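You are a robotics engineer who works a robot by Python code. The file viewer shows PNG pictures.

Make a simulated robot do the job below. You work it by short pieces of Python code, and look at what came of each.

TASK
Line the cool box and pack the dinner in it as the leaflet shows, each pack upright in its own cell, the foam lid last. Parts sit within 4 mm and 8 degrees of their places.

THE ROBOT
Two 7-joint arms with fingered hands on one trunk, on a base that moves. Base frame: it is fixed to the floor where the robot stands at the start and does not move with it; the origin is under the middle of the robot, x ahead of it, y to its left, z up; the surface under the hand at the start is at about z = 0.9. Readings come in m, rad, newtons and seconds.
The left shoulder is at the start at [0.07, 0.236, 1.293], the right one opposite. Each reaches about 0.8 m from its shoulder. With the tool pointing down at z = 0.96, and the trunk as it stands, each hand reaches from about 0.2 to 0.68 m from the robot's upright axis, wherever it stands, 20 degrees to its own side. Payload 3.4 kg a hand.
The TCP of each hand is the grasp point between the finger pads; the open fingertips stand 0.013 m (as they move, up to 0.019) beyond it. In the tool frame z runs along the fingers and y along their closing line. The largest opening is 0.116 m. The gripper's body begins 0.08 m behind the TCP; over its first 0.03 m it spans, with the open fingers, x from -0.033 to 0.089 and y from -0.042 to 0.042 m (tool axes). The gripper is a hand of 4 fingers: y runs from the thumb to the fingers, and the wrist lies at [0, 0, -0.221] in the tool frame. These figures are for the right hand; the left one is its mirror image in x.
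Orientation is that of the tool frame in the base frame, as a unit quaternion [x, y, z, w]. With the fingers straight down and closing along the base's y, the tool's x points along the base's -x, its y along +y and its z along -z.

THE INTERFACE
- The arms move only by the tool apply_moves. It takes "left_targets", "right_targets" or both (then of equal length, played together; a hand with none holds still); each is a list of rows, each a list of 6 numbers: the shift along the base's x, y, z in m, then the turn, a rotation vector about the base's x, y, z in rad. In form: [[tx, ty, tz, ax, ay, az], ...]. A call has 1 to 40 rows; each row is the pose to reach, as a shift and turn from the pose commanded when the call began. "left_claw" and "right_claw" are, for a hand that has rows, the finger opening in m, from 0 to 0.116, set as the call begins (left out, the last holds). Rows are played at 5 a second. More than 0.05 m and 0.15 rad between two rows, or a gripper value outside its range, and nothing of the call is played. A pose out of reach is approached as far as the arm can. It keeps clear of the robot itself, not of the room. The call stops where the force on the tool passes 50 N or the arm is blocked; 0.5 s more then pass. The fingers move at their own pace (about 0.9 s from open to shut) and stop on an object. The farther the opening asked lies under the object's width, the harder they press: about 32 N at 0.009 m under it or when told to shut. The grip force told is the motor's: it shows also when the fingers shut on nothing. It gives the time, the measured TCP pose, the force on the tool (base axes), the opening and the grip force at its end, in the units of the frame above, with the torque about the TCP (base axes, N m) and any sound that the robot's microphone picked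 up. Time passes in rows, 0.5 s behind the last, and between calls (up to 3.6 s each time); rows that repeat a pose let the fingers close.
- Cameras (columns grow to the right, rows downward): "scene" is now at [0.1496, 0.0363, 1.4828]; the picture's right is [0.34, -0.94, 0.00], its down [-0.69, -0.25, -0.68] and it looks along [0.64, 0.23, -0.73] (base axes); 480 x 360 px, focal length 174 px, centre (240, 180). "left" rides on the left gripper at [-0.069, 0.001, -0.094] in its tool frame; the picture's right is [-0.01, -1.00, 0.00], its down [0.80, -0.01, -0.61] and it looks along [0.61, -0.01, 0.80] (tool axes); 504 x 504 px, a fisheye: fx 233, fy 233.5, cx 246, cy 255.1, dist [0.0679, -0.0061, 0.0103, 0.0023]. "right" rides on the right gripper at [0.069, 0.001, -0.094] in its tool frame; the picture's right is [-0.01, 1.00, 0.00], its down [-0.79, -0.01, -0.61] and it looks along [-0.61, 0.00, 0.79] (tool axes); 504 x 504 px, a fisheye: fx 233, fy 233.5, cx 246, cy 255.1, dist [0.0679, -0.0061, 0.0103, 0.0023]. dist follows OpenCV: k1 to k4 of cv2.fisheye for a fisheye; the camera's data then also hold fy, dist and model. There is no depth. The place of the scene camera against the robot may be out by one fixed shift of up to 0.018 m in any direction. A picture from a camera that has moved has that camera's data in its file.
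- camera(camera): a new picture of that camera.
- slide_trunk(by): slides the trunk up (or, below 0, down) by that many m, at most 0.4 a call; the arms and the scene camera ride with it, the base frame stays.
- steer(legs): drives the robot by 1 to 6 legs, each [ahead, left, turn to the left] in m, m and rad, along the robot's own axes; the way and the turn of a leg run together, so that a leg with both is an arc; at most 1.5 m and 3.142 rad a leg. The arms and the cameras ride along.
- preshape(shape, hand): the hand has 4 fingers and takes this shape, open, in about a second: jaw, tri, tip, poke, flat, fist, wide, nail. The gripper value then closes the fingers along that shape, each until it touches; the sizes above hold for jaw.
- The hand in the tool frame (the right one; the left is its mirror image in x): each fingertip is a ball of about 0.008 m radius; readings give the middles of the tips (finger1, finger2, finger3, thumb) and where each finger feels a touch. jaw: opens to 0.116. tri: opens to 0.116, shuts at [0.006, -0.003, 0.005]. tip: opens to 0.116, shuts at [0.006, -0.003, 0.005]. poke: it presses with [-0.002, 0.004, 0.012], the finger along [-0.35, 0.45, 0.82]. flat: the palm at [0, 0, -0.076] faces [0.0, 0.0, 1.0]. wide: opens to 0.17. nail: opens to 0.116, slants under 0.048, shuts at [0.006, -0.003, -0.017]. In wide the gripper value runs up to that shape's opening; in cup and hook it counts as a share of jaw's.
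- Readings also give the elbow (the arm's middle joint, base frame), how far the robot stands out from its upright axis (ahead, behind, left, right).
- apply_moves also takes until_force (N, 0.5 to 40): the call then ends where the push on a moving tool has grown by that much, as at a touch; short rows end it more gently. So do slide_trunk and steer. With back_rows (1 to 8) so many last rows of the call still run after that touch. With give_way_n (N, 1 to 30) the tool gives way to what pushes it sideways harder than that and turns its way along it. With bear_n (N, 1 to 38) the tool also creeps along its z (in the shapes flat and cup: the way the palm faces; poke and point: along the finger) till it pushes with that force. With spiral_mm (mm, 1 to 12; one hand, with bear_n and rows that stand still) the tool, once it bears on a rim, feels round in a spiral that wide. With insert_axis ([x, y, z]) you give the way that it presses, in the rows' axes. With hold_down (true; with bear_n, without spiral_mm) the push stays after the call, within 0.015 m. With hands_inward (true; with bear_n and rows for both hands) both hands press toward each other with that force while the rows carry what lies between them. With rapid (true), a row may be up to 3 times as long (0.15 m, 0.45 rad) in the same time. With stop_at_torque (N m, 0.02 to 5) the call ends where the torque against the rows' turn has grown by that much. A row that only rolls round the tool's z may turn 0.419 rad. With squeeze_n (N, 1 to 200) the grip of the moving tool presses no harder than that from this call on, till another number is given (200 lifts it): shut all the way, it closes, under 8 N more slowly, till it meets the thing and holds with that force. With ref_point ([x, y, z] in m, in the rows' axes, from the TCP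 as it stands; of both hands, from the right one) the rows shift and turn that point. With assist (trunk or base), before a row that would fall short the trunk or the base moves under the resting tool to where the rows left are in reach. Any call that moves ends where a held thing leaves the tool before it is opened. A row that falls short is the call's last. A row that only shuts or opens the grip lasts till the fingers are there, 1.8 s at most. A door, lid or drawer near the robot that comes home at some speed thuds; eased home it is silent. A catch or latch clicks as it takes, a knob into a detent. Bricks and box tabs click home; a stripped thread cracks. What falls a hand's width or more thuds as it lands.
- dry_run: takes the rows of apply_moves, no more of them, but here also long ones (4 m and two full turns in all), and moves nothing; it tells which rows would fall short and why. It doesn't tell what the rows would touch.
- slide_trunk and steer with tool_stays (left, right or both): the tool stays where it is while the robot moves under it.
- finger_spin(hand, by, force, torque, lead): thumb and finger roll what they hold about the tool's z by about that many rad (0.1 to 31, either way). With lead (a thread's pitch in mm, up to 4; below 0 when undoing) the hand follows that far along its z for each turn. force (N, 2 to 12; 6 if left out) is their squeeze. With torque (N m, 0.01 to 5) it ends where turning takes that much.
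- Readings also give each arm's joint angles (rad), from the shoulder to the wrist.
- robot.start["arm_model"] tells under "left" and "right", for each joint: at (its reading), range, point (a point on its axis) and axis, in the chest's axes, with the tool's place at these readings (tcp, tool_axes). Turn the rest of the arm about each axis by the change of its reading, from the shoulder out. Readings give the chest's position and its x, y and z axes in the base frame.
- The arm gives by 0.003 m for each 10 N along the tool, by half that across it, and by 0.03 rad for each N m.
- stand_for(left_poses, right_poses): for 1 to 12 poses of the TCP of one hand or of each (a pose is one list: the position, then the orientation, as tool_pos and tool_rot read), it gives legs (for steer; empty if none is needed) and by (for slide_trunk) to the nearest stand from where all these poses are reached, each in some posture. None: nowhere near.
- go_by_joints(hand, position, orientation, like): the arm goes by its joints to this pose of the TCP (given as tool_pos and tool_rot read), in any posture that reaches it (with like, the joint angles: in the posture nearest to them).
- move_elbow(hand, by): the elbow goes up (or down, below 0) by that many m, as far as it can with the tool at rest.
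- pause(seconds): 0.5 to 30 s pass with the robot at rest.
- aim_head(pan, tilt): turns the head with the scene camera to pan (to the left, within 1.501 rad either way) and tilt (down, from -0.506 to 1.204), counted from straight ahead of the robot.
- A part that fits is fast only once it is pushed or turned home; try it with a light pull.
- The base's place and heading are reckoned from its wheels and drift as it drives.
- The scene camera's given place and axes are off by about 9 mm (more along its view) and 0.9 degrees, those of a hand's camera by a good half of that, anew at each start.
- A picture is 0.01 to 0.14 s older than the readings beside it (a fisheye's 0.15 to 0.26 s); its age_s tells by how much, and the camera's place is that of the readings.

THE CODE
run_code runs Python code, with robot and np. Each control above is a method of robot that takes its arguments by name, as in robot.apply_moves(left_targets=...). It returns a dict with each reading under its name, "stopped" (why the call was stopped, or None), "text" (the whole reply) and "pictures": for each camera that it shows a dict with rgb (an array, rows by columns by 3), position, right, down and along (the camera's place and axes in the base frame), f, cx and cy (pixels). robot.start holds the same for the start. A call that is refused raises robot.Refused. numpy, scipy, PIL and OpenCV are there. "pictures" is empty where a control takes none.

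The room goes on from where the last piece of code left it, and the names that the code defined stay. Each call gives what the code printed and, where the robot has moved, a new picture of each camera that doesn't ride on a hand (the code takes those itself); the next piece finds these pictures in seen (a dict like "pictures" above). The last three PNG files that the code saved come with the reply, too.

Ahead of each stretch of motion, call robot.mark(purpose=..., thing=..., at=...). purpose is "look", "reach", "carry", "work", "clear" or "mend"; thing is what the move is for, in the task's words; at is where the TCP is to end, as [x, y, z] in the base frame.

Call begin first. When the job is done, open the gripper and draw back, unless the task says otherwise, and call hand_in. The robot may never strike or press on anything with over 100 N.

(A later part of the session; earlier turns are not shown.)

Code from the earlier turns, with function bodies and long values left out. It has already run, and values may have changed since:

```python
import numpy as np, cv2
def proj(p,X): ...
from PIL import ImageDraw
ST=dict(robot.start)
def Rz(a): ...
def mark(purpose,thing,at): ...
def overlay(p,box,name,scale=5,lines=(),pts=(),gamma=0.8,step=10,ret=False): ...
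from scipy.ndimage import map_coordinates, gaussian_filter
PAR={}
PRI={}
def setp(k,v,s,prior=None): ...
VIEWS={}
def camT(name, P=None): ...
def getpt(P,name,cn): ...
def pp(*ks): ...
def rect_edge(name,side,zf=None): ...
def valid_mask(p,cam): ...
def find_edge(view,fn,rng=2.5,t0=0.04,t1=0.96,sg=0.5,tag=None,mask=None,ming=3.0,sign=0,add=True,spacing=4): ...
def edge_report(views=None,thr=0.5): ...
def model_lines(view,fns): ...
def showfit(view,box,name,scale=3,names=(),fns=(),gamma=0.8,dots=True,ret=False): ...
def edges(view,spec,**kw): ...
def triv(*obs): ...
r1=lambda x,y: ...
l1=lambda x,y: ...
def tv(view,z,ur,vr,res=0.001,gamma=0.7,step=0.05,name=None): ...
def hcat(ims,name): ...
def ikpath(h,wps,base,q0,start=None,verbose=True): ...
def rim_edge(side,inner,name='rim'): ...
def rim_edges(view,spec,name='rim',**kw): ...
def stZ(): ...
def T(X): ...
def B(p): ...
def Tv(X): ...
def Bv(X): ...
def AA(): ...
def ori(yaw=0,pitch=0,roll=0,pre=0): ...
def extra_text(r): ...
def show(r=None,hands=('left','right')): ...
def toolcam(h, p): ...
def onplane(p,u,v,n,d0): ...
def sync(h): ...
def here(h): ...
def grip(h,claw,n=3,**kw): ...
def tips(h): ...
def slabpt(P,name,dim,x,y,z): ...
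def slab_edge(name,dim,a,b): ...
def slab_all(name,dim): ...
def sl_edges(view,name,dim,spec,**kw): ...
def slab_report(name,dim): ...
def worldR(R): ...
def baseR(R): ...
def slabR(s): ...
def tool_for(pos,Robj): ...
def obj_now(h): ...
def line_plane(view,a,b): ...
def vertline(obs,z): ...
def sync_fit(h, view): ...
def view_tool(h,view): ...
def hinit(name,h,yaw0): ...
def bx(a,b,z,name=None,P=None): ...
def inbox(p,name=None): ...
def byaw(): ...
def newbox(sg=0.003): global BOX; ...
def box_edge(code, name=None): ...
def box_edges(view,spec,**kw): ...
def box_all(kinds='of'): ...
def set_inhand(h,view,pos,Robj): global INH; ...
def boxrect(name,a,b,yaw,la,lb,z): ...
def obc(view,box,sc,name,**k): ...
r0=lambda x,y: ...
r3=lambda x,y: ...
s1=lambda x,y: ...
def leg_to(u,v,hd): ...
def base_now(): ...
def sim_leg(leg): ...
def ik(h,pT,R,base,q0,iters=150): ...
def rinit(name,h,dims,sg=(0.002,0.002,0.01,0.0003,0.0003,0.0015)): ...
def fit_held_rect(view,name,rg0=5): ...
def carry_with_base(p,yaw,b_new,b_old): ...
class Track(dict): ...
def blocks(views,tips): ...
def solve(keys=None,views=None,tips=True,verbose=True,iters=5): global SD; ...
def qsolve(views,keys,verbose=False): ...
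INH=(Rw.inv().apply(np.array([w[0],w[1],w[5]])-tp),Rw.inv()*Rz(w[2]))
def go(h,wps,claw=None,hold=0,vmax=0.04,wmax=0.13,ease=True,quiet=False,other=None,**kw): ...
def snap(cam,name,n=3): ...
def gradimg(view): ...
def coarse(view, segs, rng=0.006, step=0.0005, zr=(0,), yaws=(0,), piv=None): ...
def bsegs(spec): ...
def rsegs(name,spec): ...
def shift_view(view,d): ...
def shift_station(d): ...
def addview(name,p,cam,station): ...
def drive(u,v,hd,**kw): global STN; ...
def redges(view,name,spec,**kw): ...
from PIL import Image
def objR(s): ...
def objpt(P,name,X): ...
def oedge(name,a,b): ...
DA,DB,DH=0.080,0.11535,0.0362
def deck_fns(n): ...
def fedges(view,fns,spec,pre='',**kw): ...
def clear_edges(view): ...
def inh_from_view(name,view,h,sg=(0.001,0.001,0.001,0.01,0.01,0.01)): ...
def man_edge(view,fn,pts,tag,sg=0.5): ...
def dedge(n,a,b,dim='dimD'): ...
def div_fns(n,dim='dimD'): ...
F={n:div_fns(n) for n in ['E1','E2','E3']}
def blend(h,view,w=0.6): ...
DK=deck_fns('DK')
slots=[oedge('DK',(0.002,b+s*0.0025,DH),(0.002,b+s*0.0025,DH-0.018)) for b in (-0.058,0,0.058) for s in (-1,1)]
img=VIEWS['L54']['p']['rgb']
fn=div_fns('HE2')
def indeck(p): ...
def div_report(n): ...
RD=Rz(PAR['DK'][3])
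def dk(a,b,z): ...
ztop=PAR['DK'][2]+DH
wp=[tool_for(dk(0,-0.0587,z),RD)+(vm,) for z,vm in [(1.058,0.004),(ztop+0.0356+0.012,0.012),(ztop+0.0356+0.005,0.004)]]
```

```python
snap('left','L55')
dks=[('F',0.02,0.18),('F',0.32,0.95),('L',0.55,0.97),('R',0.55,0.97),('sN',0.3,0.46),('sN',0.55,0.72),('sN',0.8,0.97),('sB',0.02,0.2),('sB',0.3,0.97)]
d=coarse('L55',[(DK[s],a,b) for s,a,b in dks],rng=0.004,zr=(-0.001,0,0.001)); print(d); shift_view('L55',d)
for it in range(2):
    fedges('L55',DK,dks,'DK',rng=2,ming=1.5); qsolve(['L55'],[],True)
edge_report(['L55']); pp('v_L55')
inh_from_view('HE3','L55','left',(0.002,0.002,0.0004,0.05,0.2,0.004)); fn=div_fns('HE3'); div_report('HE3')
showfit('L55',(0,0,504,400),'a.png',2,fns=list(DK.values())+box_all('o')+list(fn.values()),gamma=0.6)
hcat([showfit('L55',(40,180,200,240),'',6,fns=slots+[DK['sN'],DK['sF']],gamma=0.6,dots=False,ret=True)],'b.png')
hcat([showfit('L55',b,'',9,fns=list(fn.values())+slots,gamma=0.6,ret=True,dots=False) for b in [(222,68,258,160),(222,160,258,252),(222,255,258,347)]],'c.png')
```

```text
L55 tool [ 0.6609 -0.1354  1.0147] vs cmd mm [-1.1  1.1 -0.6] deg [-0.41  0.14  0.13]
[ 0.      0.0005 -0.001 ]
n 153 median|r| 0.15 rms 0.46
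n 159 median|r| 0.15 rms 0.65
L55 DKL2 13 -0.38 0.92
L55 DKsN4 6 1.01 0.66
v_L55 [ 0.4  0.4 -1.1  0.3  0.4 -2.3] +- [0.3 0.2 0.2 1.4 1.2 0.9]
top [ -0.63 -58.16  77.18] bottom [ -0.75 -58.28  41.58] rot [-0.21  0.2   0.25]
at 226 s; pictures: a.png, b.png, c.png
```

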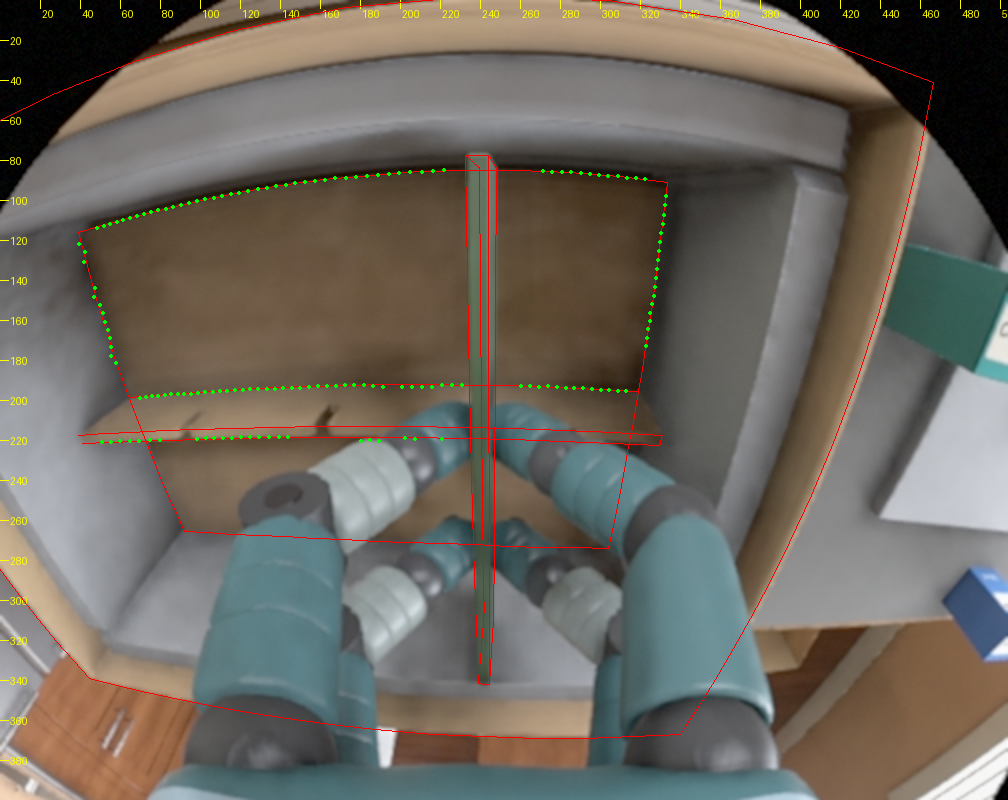

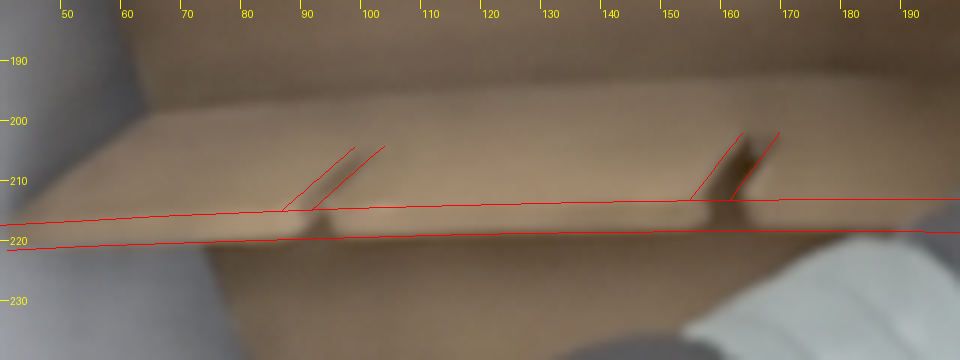

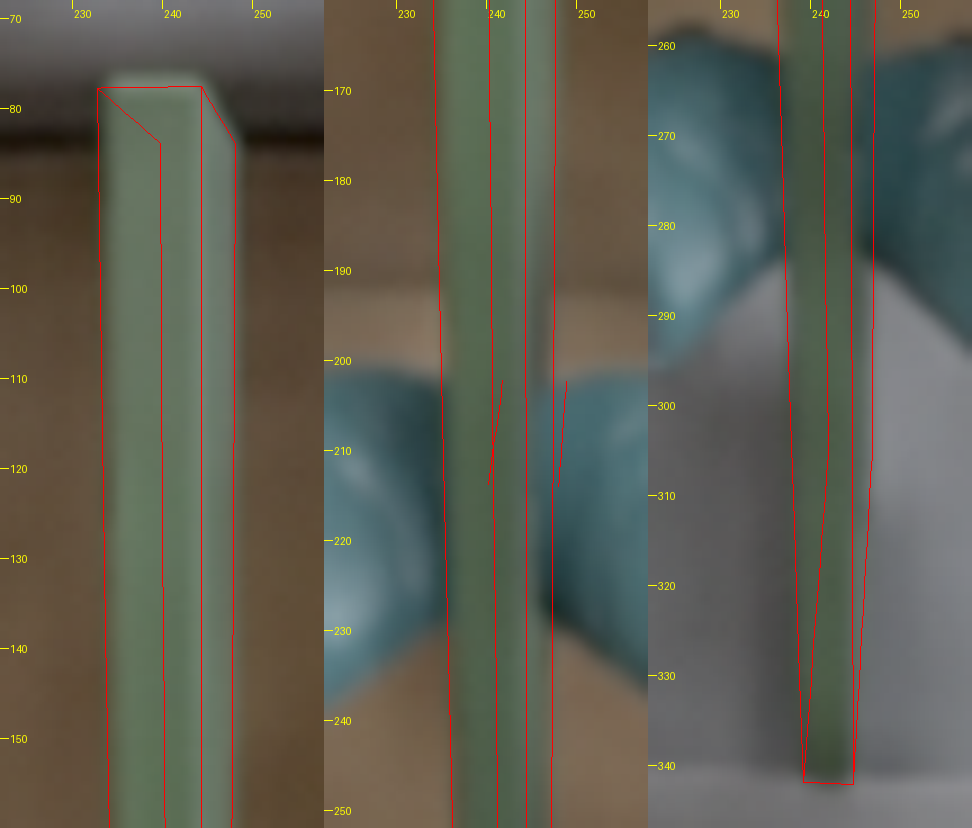

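```python
def prof(view,name,a,z,bs):
    C=camT(view); X=objpt(PAR,name,np.stack([a+0*bs,bs,z+0*bs],-1)); px=proj(C,X); im=np.asarray(VIEWS[view]['p']['rgb'],float)
    return map_coordinates(im[...,0],[px[:,1]-0.5,px[:,0]-0.5],order=1)
import matplotlib
have=True
try:
    matplotlib.use('Agg'); import matplotlib.pyplot as plt
except Exception as e: have=False; print(e)
fig,ax=plt.subplots(3,1,figsize=(10,9))
for i,b0 in enumerate((0.058,0,-0.058)):
    bs=b0+np.arange(-0.009,0.0091,0.0001)
    for v,n,a in [('L49','HD',0),('L50','HD2',0),('L51','HD3',0),('L54','DK',-0.0012),('L55','DK',-0.0012)]:
        ax[i].plot(bs*1000,prof(v,n,a,DH,bs),label=v)
    ax[i].grid(); ax[i].legend()
plt.savefig('a.png')
```

```text
Traceback (most recent call last):
  File "code142", line 4, in <module>
    import matplotlib
ModuleNotFoundError: No module named 'matplotlib'
at 226 s; pictures: none, as the robot has not moved
```

```python
def strip(view,name,b0,z=DH,w=0.012,h=0.006,res=0.00007):
    C=camT(view); bs=b0-np.arange(-w,w,res); as_=-np.arange(-h,h,res); Bq,Aq=np.meshgrid(bs,as_)
    X=objpt(PAR,name,np.stack([Aq.ravel(),Bq.ravel(),z+0*Aq.ravel()],-1)); px=proj(C,X); im=np.asarray(VIEWS[view]['p']['rgb'],float)
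    o=np.stack([map_coordinates(im[...,c],[px[:,1]-0.5,px[:,0]-0.5],order=3,mode='nearest') for c in range(3)],-1).reshape(*Aq.shape,3)
    o=Image.fromarray(np.clip(255*(np.clip(o,0,255)/np.percentile(o,99.5))**0.8,0,255).astype(np.uint8)); d=ImageDraw.Draw(o)
    for k in range(-11,12): x=(w+k*0.001)/res; d.line([(x,0),(x,(25 if k==0 else 12 if k%5==0 else 5))],fill=(255,0,0)); d.line([(x,o.height),(x,o.height-(25 if k==0 else 12 if k%5==0 else 5))],fill=(255,0,0))
    for s in (-1,1): y=(h+s*0.002)/res; d.line([(0,y),(15,y)],fill=(255,0,0)); d.line([(o.width-15,y),(o.width,y)],fill=(255,0,0))
    d.text((20,2),view+' %.3f'%b0,fill=(255,255,0)); return o
def grid(rows,name):
    W=max(sum(i.width for i in r) for r in rows); H=sum(max(i.height for i in r) for r in rows); o=Image.new('RGB',(W,H)); y=0
    for r in rows:
        x=0
        for i in r: o.paste(i,(x,y)); x+=i.width
        y+=max(i.height for i in r)
    o.save(name)
setp('deck6',[PAR['deck'][0],PAR['deck'][1],PAR['deck'][5],PAR['deck'][2],0,0],[0.001]*6)
grid([[strip(v,n,b) for b in (0.058,0,-0.058,-0.115)] for v,n in [('L48','deck6'),('L49','HD'),('L50','HD2'),('L54','DK'),('L55','DK')]],'a.png')
grid([[strip(v,n,b) for b in (0.115,0.058,0,-0.115)] for v,n in [('L48','deck6'),('L54','DK'),('L55','DK')]],'b.png')
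```

```text
at 226 s; pictures: a.png, b.png
```

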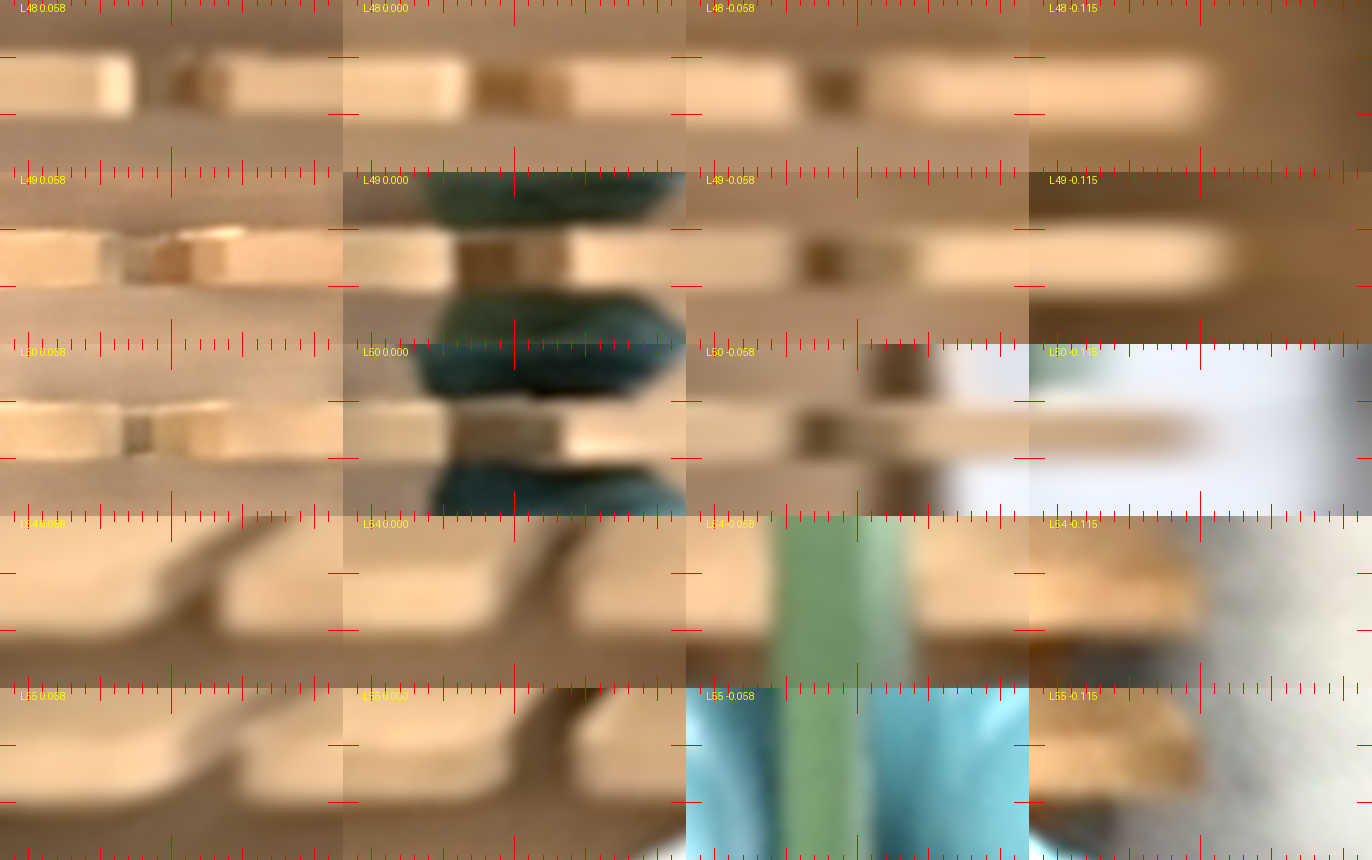

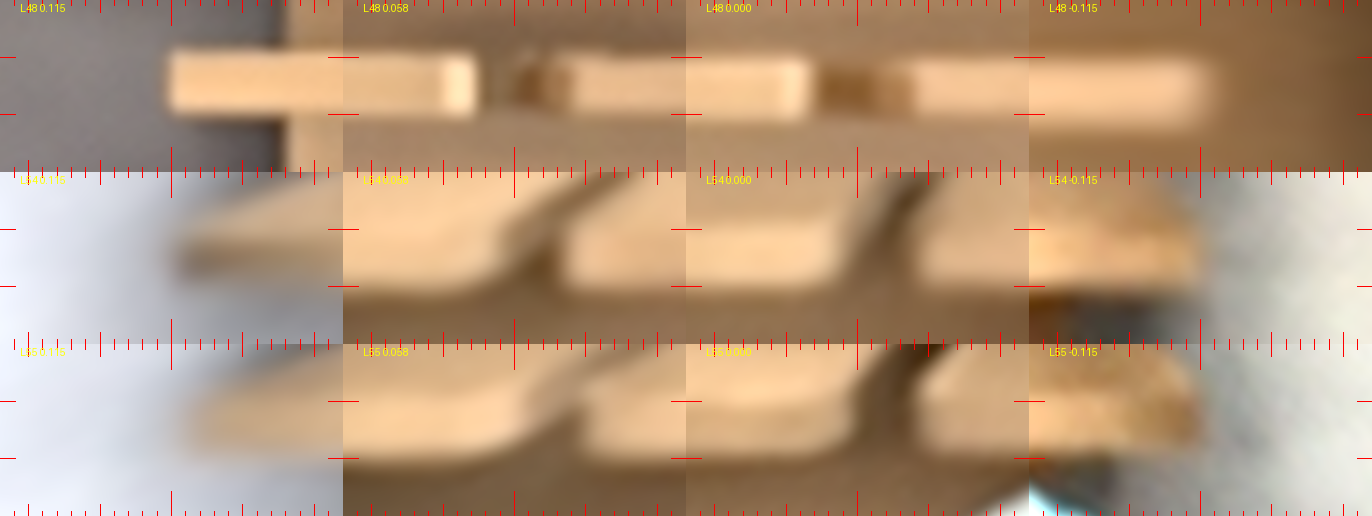

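```python
p,R=here('left'); dxy=RD.apply([0.0003,0.0003,0])
mark('work','green divider',p+[0,0,-0.041])
r=go('left',[(p+dxy+[0,0,-0.004],R,0.002),(p+dxy+[0,0,-0.012],R,0.003),(p+dxy+[0,0,-0.036],R,0.005),(p+dxy+[0,0,-0.045],R,0.002)],until_force=3.5)
print('went down',1000*(p-here('left')[0]))
```

```text
left err mm [-0.7 -0.3  5. ] deg [-0.33 -0.06  0.3 ]
t 229.3 stopped: stopped in row 15 (left hand): the force on the tool changed by as much as 
left T [ 0.6616 -0.1365  0.9753] F [-0.5 -0.4  1.2] M [-0.01 -0.08 -0.02] open 0.0 grip 12.0 q [ 1.3   0.18 -1.47  1.11 -1.84  1.53 -0.16]
went down [-0.28848609 -0.31108805 39.97500855]
at 229 s; pictures: scene
```

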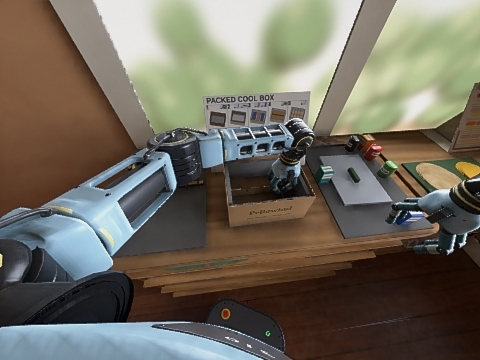

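```python
snap('left','L56')
dks=[('F',0.02,0.18),('F',0.32,0.9),('R',0.55,0.97),('sB',0.02,0.12),('sB',0.45,0.97),('sN',0.62,0.72),('sN',0.8,0.97)]
d=coarse('L56',[(DK[s],a,b) for s,a,b in dks],rng=0.003,zr=(-0.002,-0.001,0,0.001)); print(d); shift_view('L56',d)
for it in range(2):
    fedges('L56',DK,dks,'DK',rng=2,ming=1.5); qsolve(['L56'],[],True)
edge_report(['L56']); pp('v_L56')
inh_from_view('HE4','L56','left',(0.002,0.002,0.002,0.05,0.05,0.004)); fn=div_fns('HE4'); div_report('HE4')
showfit('L56',(0,0,504,400),'a.png',2,fns=list(DK.values())+box_all('o')+list(fn.values()),gamma=0.6)
hcat([showfit('L56',b,'',9,fns=list(fn.values()),gamma=0.6,ret=True,dots=False) for b in [(222,68,258,160),(222,160,258,252),(222,255,258,347)]],'c.png')
snap('scene','S56'); overlay(VIEWS['S56']['p'],(215,140,325,215),'b.png',8,gamma=0.6)
```

```text
L56 tool [ 0.6621 -0.1363  0.9747] vs cmd mm [-0.3 -0.2 -0.6] deg [-0.3   0.01  0.14]
[-0.0005  0.      0.    ]
n 125 median|r| 0.35 rms 0.59
n 125 median|r| 0.35 rms 0.58
L56 DKsB3 4 0.0 0.9
v_L56 [-0.3 -0.3 -0.2  0.7  1.2 -1.2] +- [0.3 0.2 0.2 1.4 1.2 1. ]
top [  0.43 -58.41  36.03] bottom [  0.41 -58.52   0.43] rot [-0.18  0.03  0.23]
at 229 s; pictures: a.png, c.png, b.png
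```

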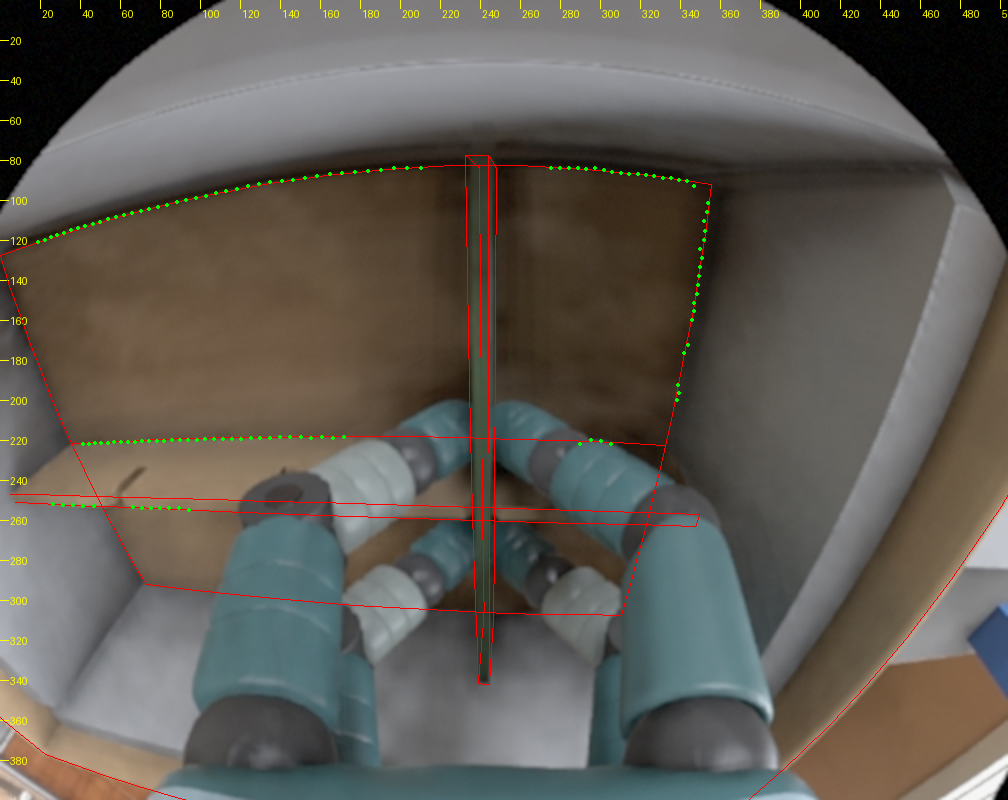

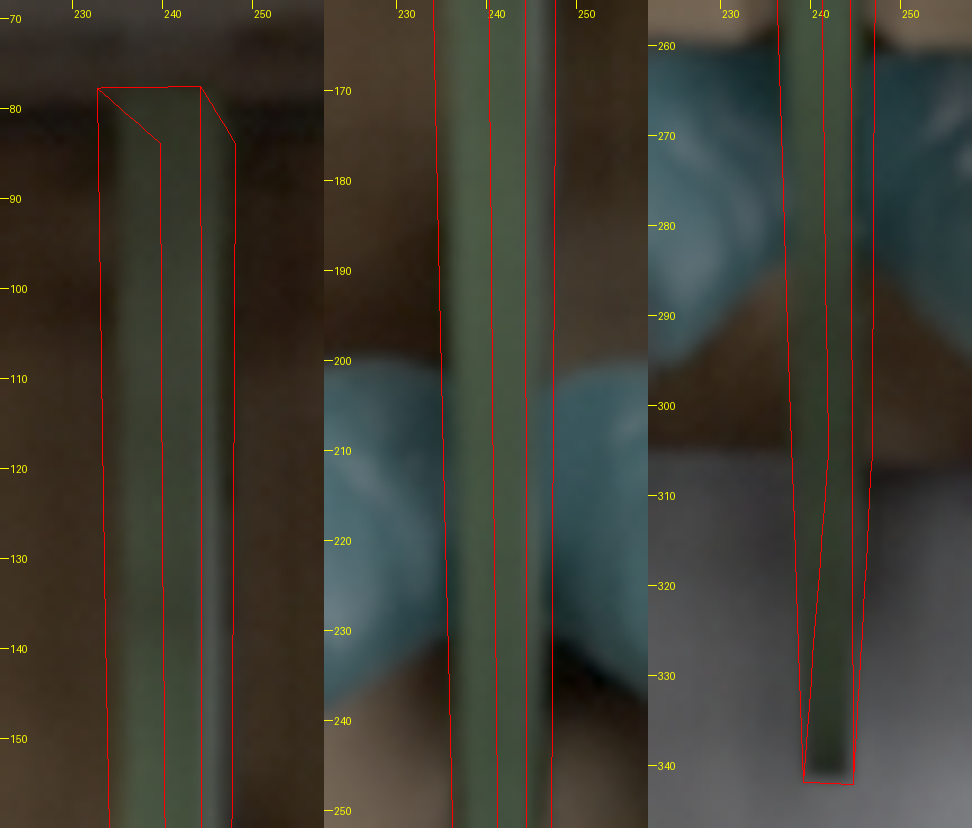

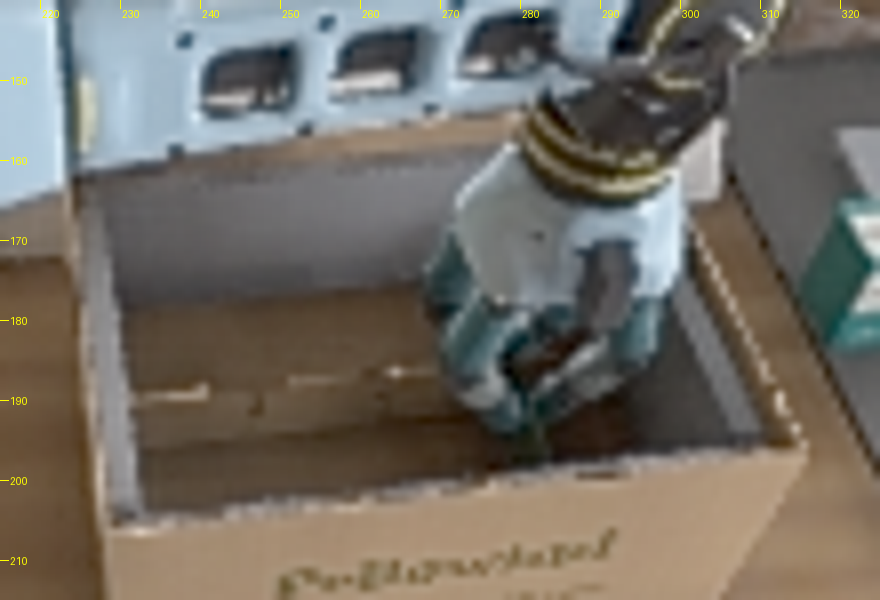

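```python
def fetch_div(n):
    p,R=here('left'); g=np.r_[PAR[n][:2],0.938]; Rg=ori(np.degrees(PAR[n][3])+0.5)
    mark('clear','green divider',p+[0,0,0.09])
    grip('left',0.011,n=1,quiet=True)
    go('left',[(p+[0,0,0.02],R,0.012),(p+[0,0,0.085],R,0.035)],quiet=True)
    mark('reach','green divider',g)
    wp=[(np.r_[0.5*(p[:2]+g[:2]),1.075],Rg,0.045),(g+[-0.004,-0.01,0.10],Rg,0.045),(g+[0,0,0.04],Rg,0.03),(g+[0,0,0.02],Rg,0.012),(g,Rg,0.01)]
    r=go('left',wp,claw=0.018,hold=1); return r
r=fetch_div('E2')
```

```text
left err mm [0.1 1.2 0.6] deg [-0.26 -0.19  0.23]
t 235.7 stopped: no
left T [0.8078 0.2143 0.9386] F [0.5 0.5 0.3] M [ 0.01 -0.   -0.01] open 0.0184 grip 0.0 q [ 1.13  1.03 -1.36  1.27 -1.74  1.34 -0.85]
at 236 s; pictures: scene
```

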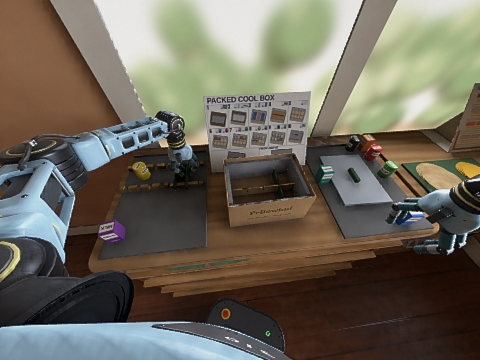

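```python
snap('left','L57')
def fit_rack(view,names):
    specs={}
    for n in names:
        specs[n]=[('tL',0.03,0.97),('tR',0.03,0.97),('tF',0.25,0.75),('tN',0.3,0.7)] if n==names[0] else [('tL',0.62,0.97),('tR',0.62,0.97),('tF',0.25,0.75),('FR',0.1,0.9)]
    d=coarse(view,[(F[n][s],a,b) for n in names for s,a,b in specs[n]],rng=0.005); shift_view(view,d)
    for it in range(2):
        for n in names: fedges(view,F[n],specs[n],n,rng=2,ming=1.5)
        qsolve([view],[],True)
    tp,Rw=view_tool('left',view); print('tool',tp.round(4),'divider in tool',(1000*Rw.inv().apply(PAR[names[0]][:3]-tp)).round(1))
    showfit(view,(0,10,330,380),'a.png',2.6,fns=[f for n in names for f in F[n].values()],gamma=0.55)
fit_rack('L57',['E2','E3'])
```

```text
L57 tool [0.808  0.2143 0.938 ] vs cmd mm [ 0.3  1.2 -0. ] deg [-0.22 -0.09  0.3 ]
n 100 median|r| 0.16 rms 0.32
n 103 median|r| 0.17 rms 0.38
tool [0.8093 0.2148 0.9375] divider in tool [ 1.7 -1.7 -3.9]
at 236 s; pictures: a.png
```

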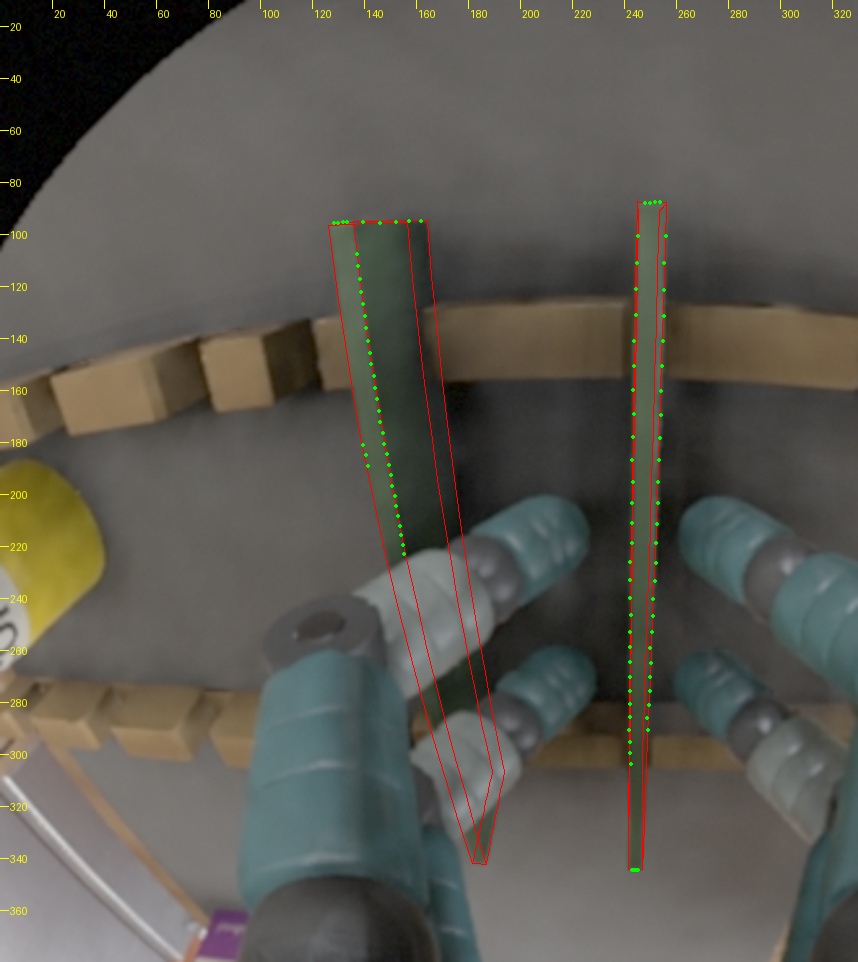

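```python
def grip_and_carry_div(n,view,b):
    sync_fit('left',view); p,R=here('left'); Rw=worldR(R); o=Rw.inv().apply(PAR[n][:3]-p)
    g=p+Rw.apply([o[0]*0.7,o[1]-0.0003,0])
    mark('reach','green divider',g)
    r=go('left',[(g,R)],claw=0.0,hold=2,squeeze_n=12); print(ST['left_touch'])
    global INH
    INH=(Rw.inv().apply(PAR[n][:3]-g),Rw.inv()*Rz(PAR[n][3]))
    assert all(t is not None and len(t) for t in ST['left_touch']) and ST['left_grip_force']>8
    pq,Rq=obj_now('left')
    wp=[tool_for(pos,Ro)+(vm,) for pos,Ro,vm in [(pq+[0,0,0.03],Rq,0.015),(pq+[-0.02,-0.005,0.135],Rq,0.04),(np.r_[0.5*(pq[:2]+dk(0,b,0)[:2]),1.10],RD,0.045),(dk(0,b+0.008,1.095),RD,0.04),(dk(0.001,b,1.078),RD,0.015),(dk(0.001,b,1.064),RD,0.007)]]
    mark('carry','green divider',tool_for(dk(0,b,0.978),RD)[0])
    return go('left',wp,hold=1)
r=grip_and_carry_div('E2','L57',0.0)
```

```text
left err mm [-1.  -1.3  1.3] deg [ 0.06 -0.06 -0.11]
t 237.0 stopped: no
left T [0.8072 0.2115 0.9388] F [-0.2  0.6 -0.4] M [ 0.02  0.02 -0.01] open 0.0026 grip 9.9 q [ 1.13  1.03 -1.36  1.27 -1.74  1.34 -0.84]
[[-0.0183, 0.0023, 0.0049], [0.0191, 0.0034, 0.0051], [0.0175, -0.0013, 0.0054], None]
Traceback (most recent call last):
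  File "code148", line 13, in <module>
    r=grip_and_carry_div('E2','L57',0.0)
  File "code148", line 8, in grip_and_carry_div
    assert all(t is not None and len(t) for t in ST['left_touch']) and ST['left_grip_force']>8
           ^^^^^^^^^^^^^^^^^^^^^^^^^^^^^^^^^^^^^^^^^^^^^^^^^^^^^^^^^^^^^^^^^^^^^^^^^^^^^^^^^^^
AssertionError
at 237 s; pictures: scene
```

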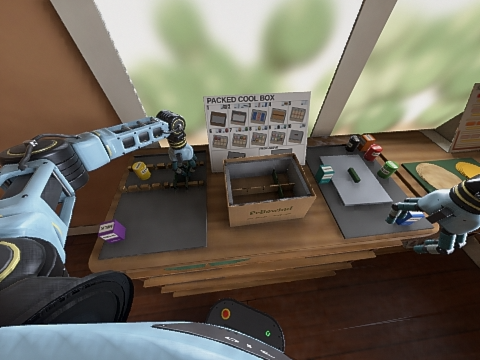

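```python
snap('left','L58')
spec=[('Fo',0.1,0.9),('Ro',0.3,0.95),('Lo',0.3,0.95),('No',0.8,0.95),('No',0.05,0.2)]
dks=[('F',0.02,0.18),('F',0.32,0.42),('F',0.58,0.97),('L',0.55,0.97),('R',0.55,0.97),('sN',0.02,0.2),('sN',0.3,0.45),('sN',0.55,0.72),('sN',0.8,0.97),('sB',0.02,0.2),('sB',0.32,0.45),('sB',0.55,0.97)]
def fit_deck_view(view,spec,dks,zr=(-0.001,0,0.001)):
    d=coarse(view,bsegs(spec)+[(DK[s],a,b) for s,a,b in dks],rng=0.004,zr=zr); print(d); shift_view(view,d)
    for it in range(2):
        box_edges(view,spec,rng=1.5); fedges(view,DK,dks,'DK',rng=2,ming=1.5); qsolve([view],[],True)
    edge_report([view]); pp('v_'+view)
fit_deck_view('L58',spec,dks)
inh_from_view('HF','L58','left',(0.003,0.003,0.0004,0.05,0.2,0.004)); fn=div_fns('HF'); div_report('HF')
showfit('L58',(0,0,504,400),'a.png',2,fns=list(DK.values())+box_all('o')+list(fn.values()),gamma=0.6)
hcat([showfit('L58',b,'',9,fns=list(fn.values()),gamma=0.6,ret=True,dots=False) for b in [(222,68,262,160),(222,160,258,252),(222,255,258,349)]],'c.png')
img=VIEWS['L58']['p']['rgb']
for y in (90,100,120,140,160,180,250,305,315,330): print(y,231,img[y,231:257,1].round().astype(int))
```

```text
L58 tool [0.8075 0.2112 0.9387] vs cmd mm [-0.8 -1.6  1.2] deg [-0.04  0.04 -0.14]
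[-0.001  0.002  0.001]
Traceback (most recent call last):
  File "code149", line 9, in <module>
    fit_deck_view('L58',spec,dks)
    ~~~~~~~~~~~~~^^^^^^^^^^^^^^^^
  File "code149", line 7, in fit_deck_view
    box_edges(view,spec,rng=1.5); fedges(view,DK,dks,'DK',rng=2,ming=1.5); qsolve([view],[],True)
                                                                           ~~~~~~^^^^^^^^^^^^^^^^
  File "code92", line 47, in qsolve
    def qsolve(views,keys,verbose=False): solve(keys=['v_'+v for v in views]+keys,views=views,tips=False,verbose=verbose)
                                          ~~~~~^^^^^^^^^^^^^^^^^^^^^^^^^^^^^^^^^^^^^^^^^^^^^^^^^^^^^^^^^^^^^^^^^^^^^^^^^^
  File "code92", line 30, in solve
    H=np.diag(1/sg**2); g=(x-pr)/sg**2; rs=[f(P) for f,d in bl]; big=it==0 and np.median(np.abs(np.concatenate(rs)))>1.5
                                                                                                ~~~~~~~~~~~~~~^^^^
ValueError: need at least one array to concatenate
at 237 s; pictures: none, as the robot has not moved
```

```python
clear_edges('L58'); PAR['v_L58']=np.zeros(6)
print(ST['left_fingertips'])
overlay(VIEWS['L58']['p'],(140,60,340,360),'a.png',3.3,gamma=0.55,step=20)
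```

```text
[[-0.0194, 0.0096, 0.0048], [0.0195, 0.0097, 0.0059], [0.019, -0.0082, 0.0053], [-0.0181, -0.0089, 0.0042]]
at 237 s; pictures: a.png
```

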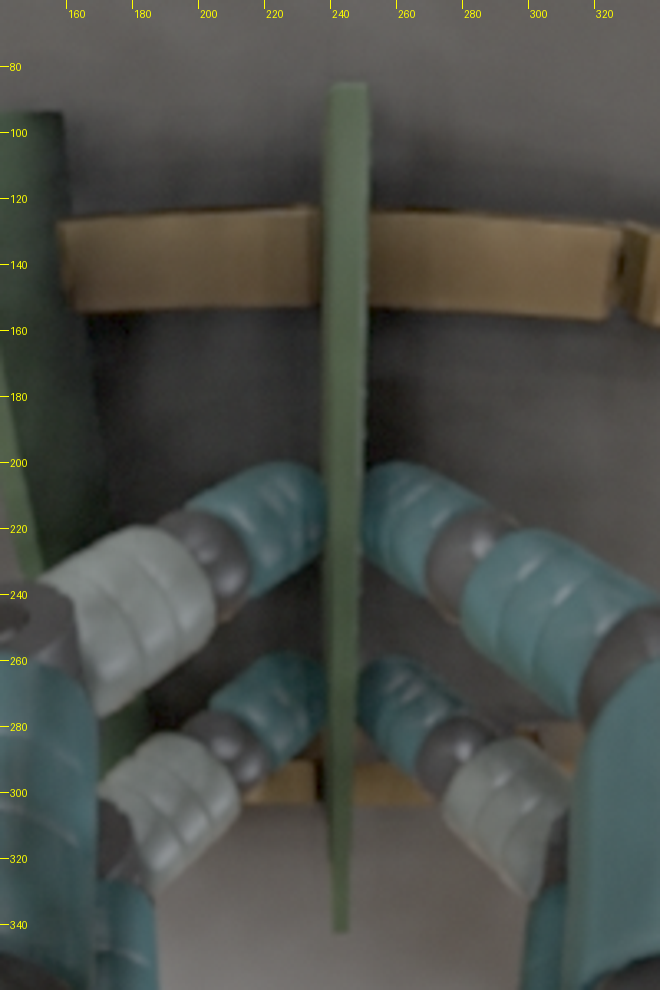

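```python
def carry_div(b):
    pq,Rq=obj_now('left')
    wp=[tool_for(pos,Ro)+(vm,) for pos,Ro,vm in [(pq+[0,0,0.03],Rq,0.012),(pq+[-0.02,-0.005,0.135],Rq,0.04),(np.r_[0.5*(pq[:2]+dk(0,b,0)[:2]),1.10],RD,0.045),(dk(0,b+0.008,1.095),RD,0.04),(dk(0.001,b,1.078),RD,0.015),(dk(0.001,b,1.064),RD,0.007)]]
    mark('carry','green divider',tool_for(dk(0,b,0.978),RD)[0])
    r=go('left',wp,hold=1); print(ST['left_touch']); return r
r=carry_div(0.0)
```

```text
left err mm [-1.6 -1.4  0.5] deg [-0.02  0.19 -0.43]
t 241.7 stopped: no
left T [ 0.6617 -0.0782  1.0606] F [ 0.2 -1.2 -0.5] M [-0.02  0.01  0.01] open 0.0 grip 11.6 q [ 1.4   0.45 -1.38  1.48 -1.73  1.67 -0.07]
[[-0.019, 0.0025, 0.0044], [0.0191, 0.0026, 0.0036], [0.0191, -0.0016, 0.004], [-0.0182, -0.0022, 0.0034]]
at 242 s; pictures: scene
```

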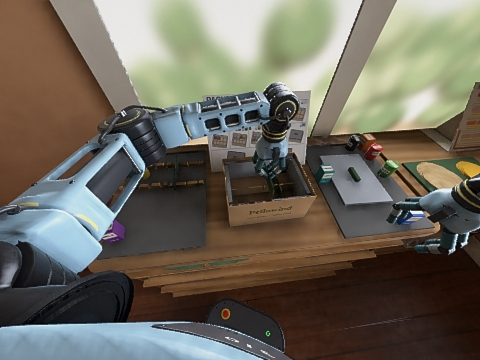

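```python
snap('left','L59')
fit_deck_view('L59',spec,dks)
inh_from_view('HF','L59','left',(0.003,0.003,0.0004,0.05,0.2,0.004)); fn=div_fns('HF'); div_report('HF')
showfit('L59',(0,0,504,400),'a.png',2,fns=list(DK.values())+box_all('o')+list(fn.values()),gamma=0.6)
hcat([showfit('L59',b,'',9,fns=list(fn.values()),gamma=0.6,ret=True,dots=False) for b in [(222,68,262,160),(222,160,258,252),(222,255,258,349)]],'c.png')
img=VIEWS['L59']['p']['rgb']
for y in (90,100,120,140,160,180,250,305,315,330): print(y,231,img[y,231:257,1].round().astype(int))
```

```text
L59 tool [ 0.6618 -0.0787  1.0604] vs cmd mm [-1.5 -1.8  0.2] deg [-0.01  0.23 -0.49]
[0. 0. 0.]
n 260 median|r| 0.18 rms 0.33
n 259 median|r| 0.19 rms 0.33
L59 DKR4 13 0.57 0.18
v_L59 [-0.1  0.2 -0.3  0.   1.3 -2.1] +- [0.4 0.2 0.1 1.  1.2 0.9]
top [ -0.41  -2.17 122.15] bottom [-0.59 -2.08 86.55] rot [ 0.15  0.29 -0.34]
90 231 [23 23 24 25 26 34 48 64 71 72 73 73 72 73 73 79 82 53 22 15 16 14 14 13 12 11]
100 231 [42 42 42 45 45 46 51 62 70 72 73 73 74 75 75 81 84 60 40 38 38 37 35 34 33 32]
120 231 [48 48 49 49 51 51 51 62 70 73 73 72 72 72 72 82 93 68 46 42 42 42 42 41 40 40]
140 231 [53 53 53 54 53 54 55 62 68 70 70 70 68 69 68 77 86 70 52 48 48 47 47 46 46 45]
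160 231 [55 54 53 53 54 55 55 57 65 69 68 68 67 67 69 76 85 70 55 51 51 51 52 52 52 51]
180 231 [74 72 71 70 70 68 61 53 56 62 61 61 61 62 64 73 84 85 83 82 82 80 78 76 75 75]
250 231 [80 79 79 80 79 80 79 72 57 51 50 52 52 53 52 60 73 78 79 80 82 80 77 77 76 75]
305 231 [45 46 48 49 51 53 54 56 53 43 45 49 50 51 53 61 71 73 74 74 75 74 73 74 74 74]
315 231 [ 75  80  84  89  93  98  99 102  98  81  59  49  49  49  54  76 102 109 110 110 111 111 113 113 112 111]
330 231 [29 26 28 30 30 29 28 28 29 34 44 50 53 54 60 62 41 23 20 20 20 19 17 17 21 25]
at 242 s; pictures: a.png, c.png
```

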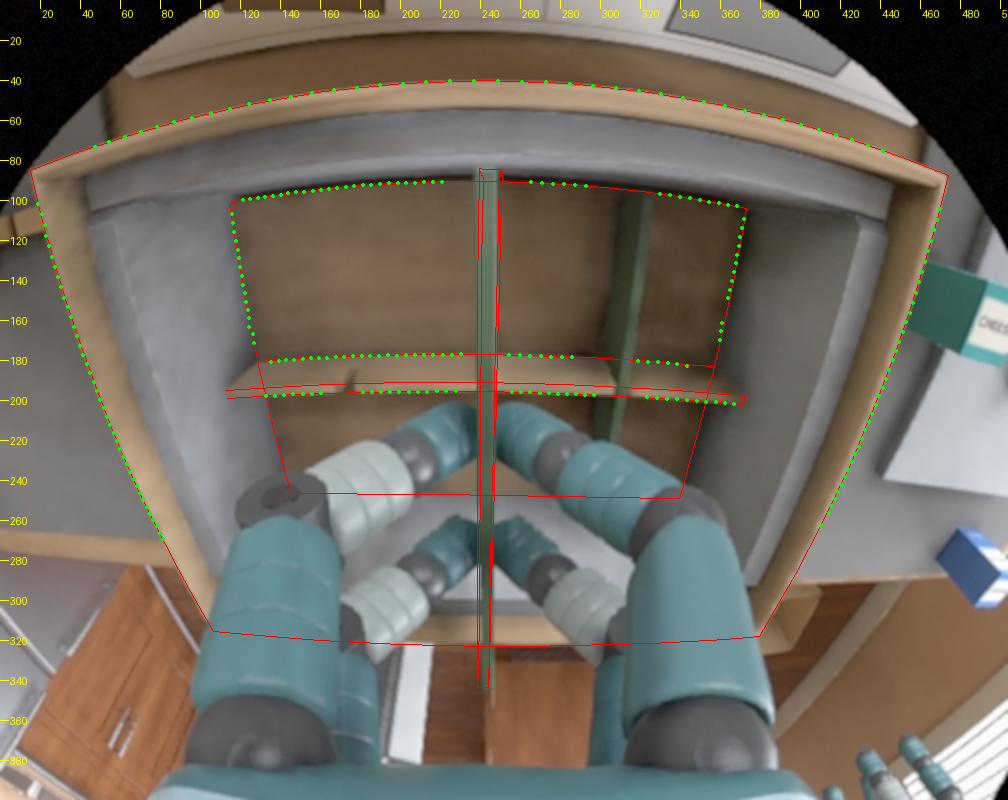

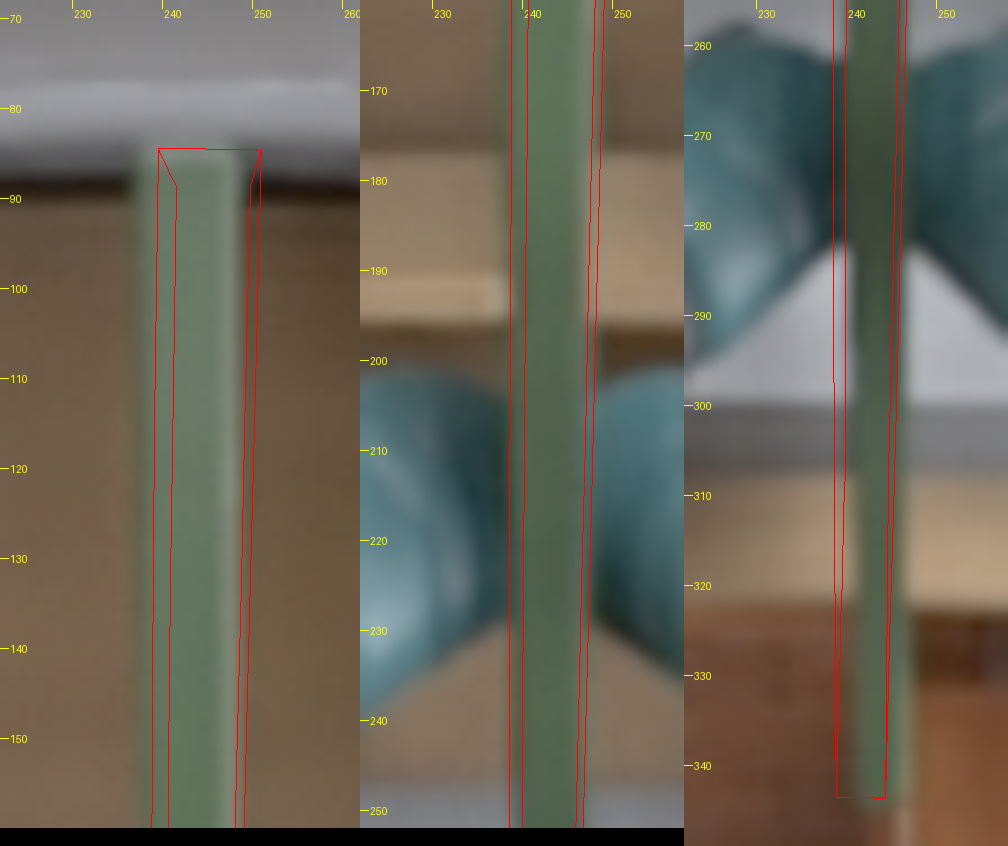

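```python
man_edge('L59',fn['tL'],[(237.2,90.5),(237.8,100.5),(238.3,120.5),(238.2,140.5),(238.8,160.5),(239.2,250.5),(240.2,305.5),(240.7,315.5),(241.0,330.5)],'m1',0.4)
man_edge('L59',fn['tR'],[(248.5,90.5),(248.4,100.5),(248.4,120.5),(248.5,140.5),(248.5,160.5),(246.9,250.5),(246.6,305.5),(246.6,315.5),(247.0,330.5)],'m2',0.4)
man_edge('L59',fn['tF'],[(241,84.2),(245,84.2)],'m4',0.4); man_edge('L59',fn['tN'],[(242.5,344.3),(244,344.3)],'m5',0.4)
inh_from_view('HF','L59','left',(0.003,0.003,0.0004,0.05,0.002,0.004)); PAR['HF'][4]=PRI['HF'][4]=np.radians(-0.3)
solve(keys=['HF'],views=['L59'],tips=False); div_report('HF')
set_inhand('left','L59',PAR['HF'][:3],objR(PAR['HF']))
wp=[tool_for(dk(0.0003,-0.0003,z),RD)+(vm,) for z,vm in [(1.058,0.004),(ztop+0.0356+0.012,0.012),(ztop+0.0356+0.005,0.004)]]
r=go('left',wp,until_force=2.0,hold=1)
```

```text
n 281 median|r| 0.19 rms 0.39
top [ -0.28  -2.61 122.39] bottom [-0.57 -2.71 86.79] rot [-0.16  0.46  0.52]
tool [ 0.6618 -0.0788  1.0607] in hand [ 0.4 -0.1 -4.1]
left err mm [-0.4  1.4 -0.8] deg [-0.29 -0.    0.08]
t 244.5 stopped: no
left T [ 0.6621 -0.0754  1.0143] F [ 0.8 -0.2  0.4] M [-0.02  0.01 -0.01] open 0.0 grip 12.0 q [ 1.33  0.46 -1.43  1.48 -1.8   1.58 -0.08]
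at 245 s; pictures: scene
```

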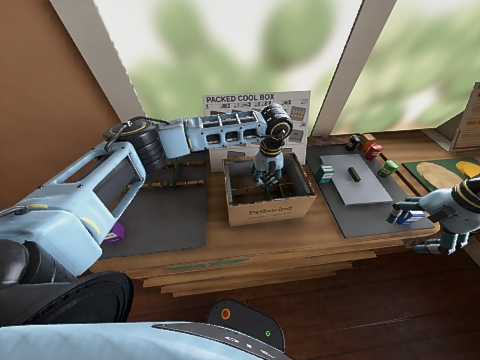

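```python
snap('left','L60')
dks2=[('F',0.02,0.18),('F',0.32,0.42),('F',0.58,0.97),('L',0.55,0.97),('R',0.55,0.97),('sN',0.02,0.18),('sN',0.8,0.97),('sB',0.02,0.2),('sB',0.32,0.45),('sB',0.55,0.97)]
fit_deck_view('L60',[],dks2)
inh_from_view('HF2','L60','left',(0.003,0.003,0.0004,0.05,0.002,0.004)); fn=div_fns('HF2'); div_report('HF2')
showfit('L60',(0,0,504,400),'a.png',2,fns=list(DK.values())+box_all('o')+list(fn.values())+slots,gamma=0.6)
hcat([showfit('L60',b,'',9,fns=list(fn.values()),gamma=0.6,ret=True,dots=False) for b in [(222,68,262,160),(222,160,258,252),(222,255,258,349)]],'c.png')
grid([[strip('L60','DK',b) for b in (0.115,0.058,-0.058,-0.115)]],'b.png')
```

```text
L60 tool [ 0.6622 -0.0754  1.0133] vs cmd mm [-0.3  1.3 -1.8] deg [-0.16 -0.05 -0.07]
[ 0.     0.    -0.001]
n 154 median|r| 0.34 rms 0.62
n 153 median|r| 0.35 rms 0.59
L60 DKF2 29 -0.51 0.31
v_L60 [ 0.2  0.7 -0.5  0.7  0.7 -1.3] +- [0.3 0.2 0.2 1.4 1.2 0.8]
top [-0.1   0.57 75.74] bottom [-0.08  0.57 40.14] rot [-0.   -0.03  0.01]
at 245 s; pictures: a.png, c.png, b.png
```

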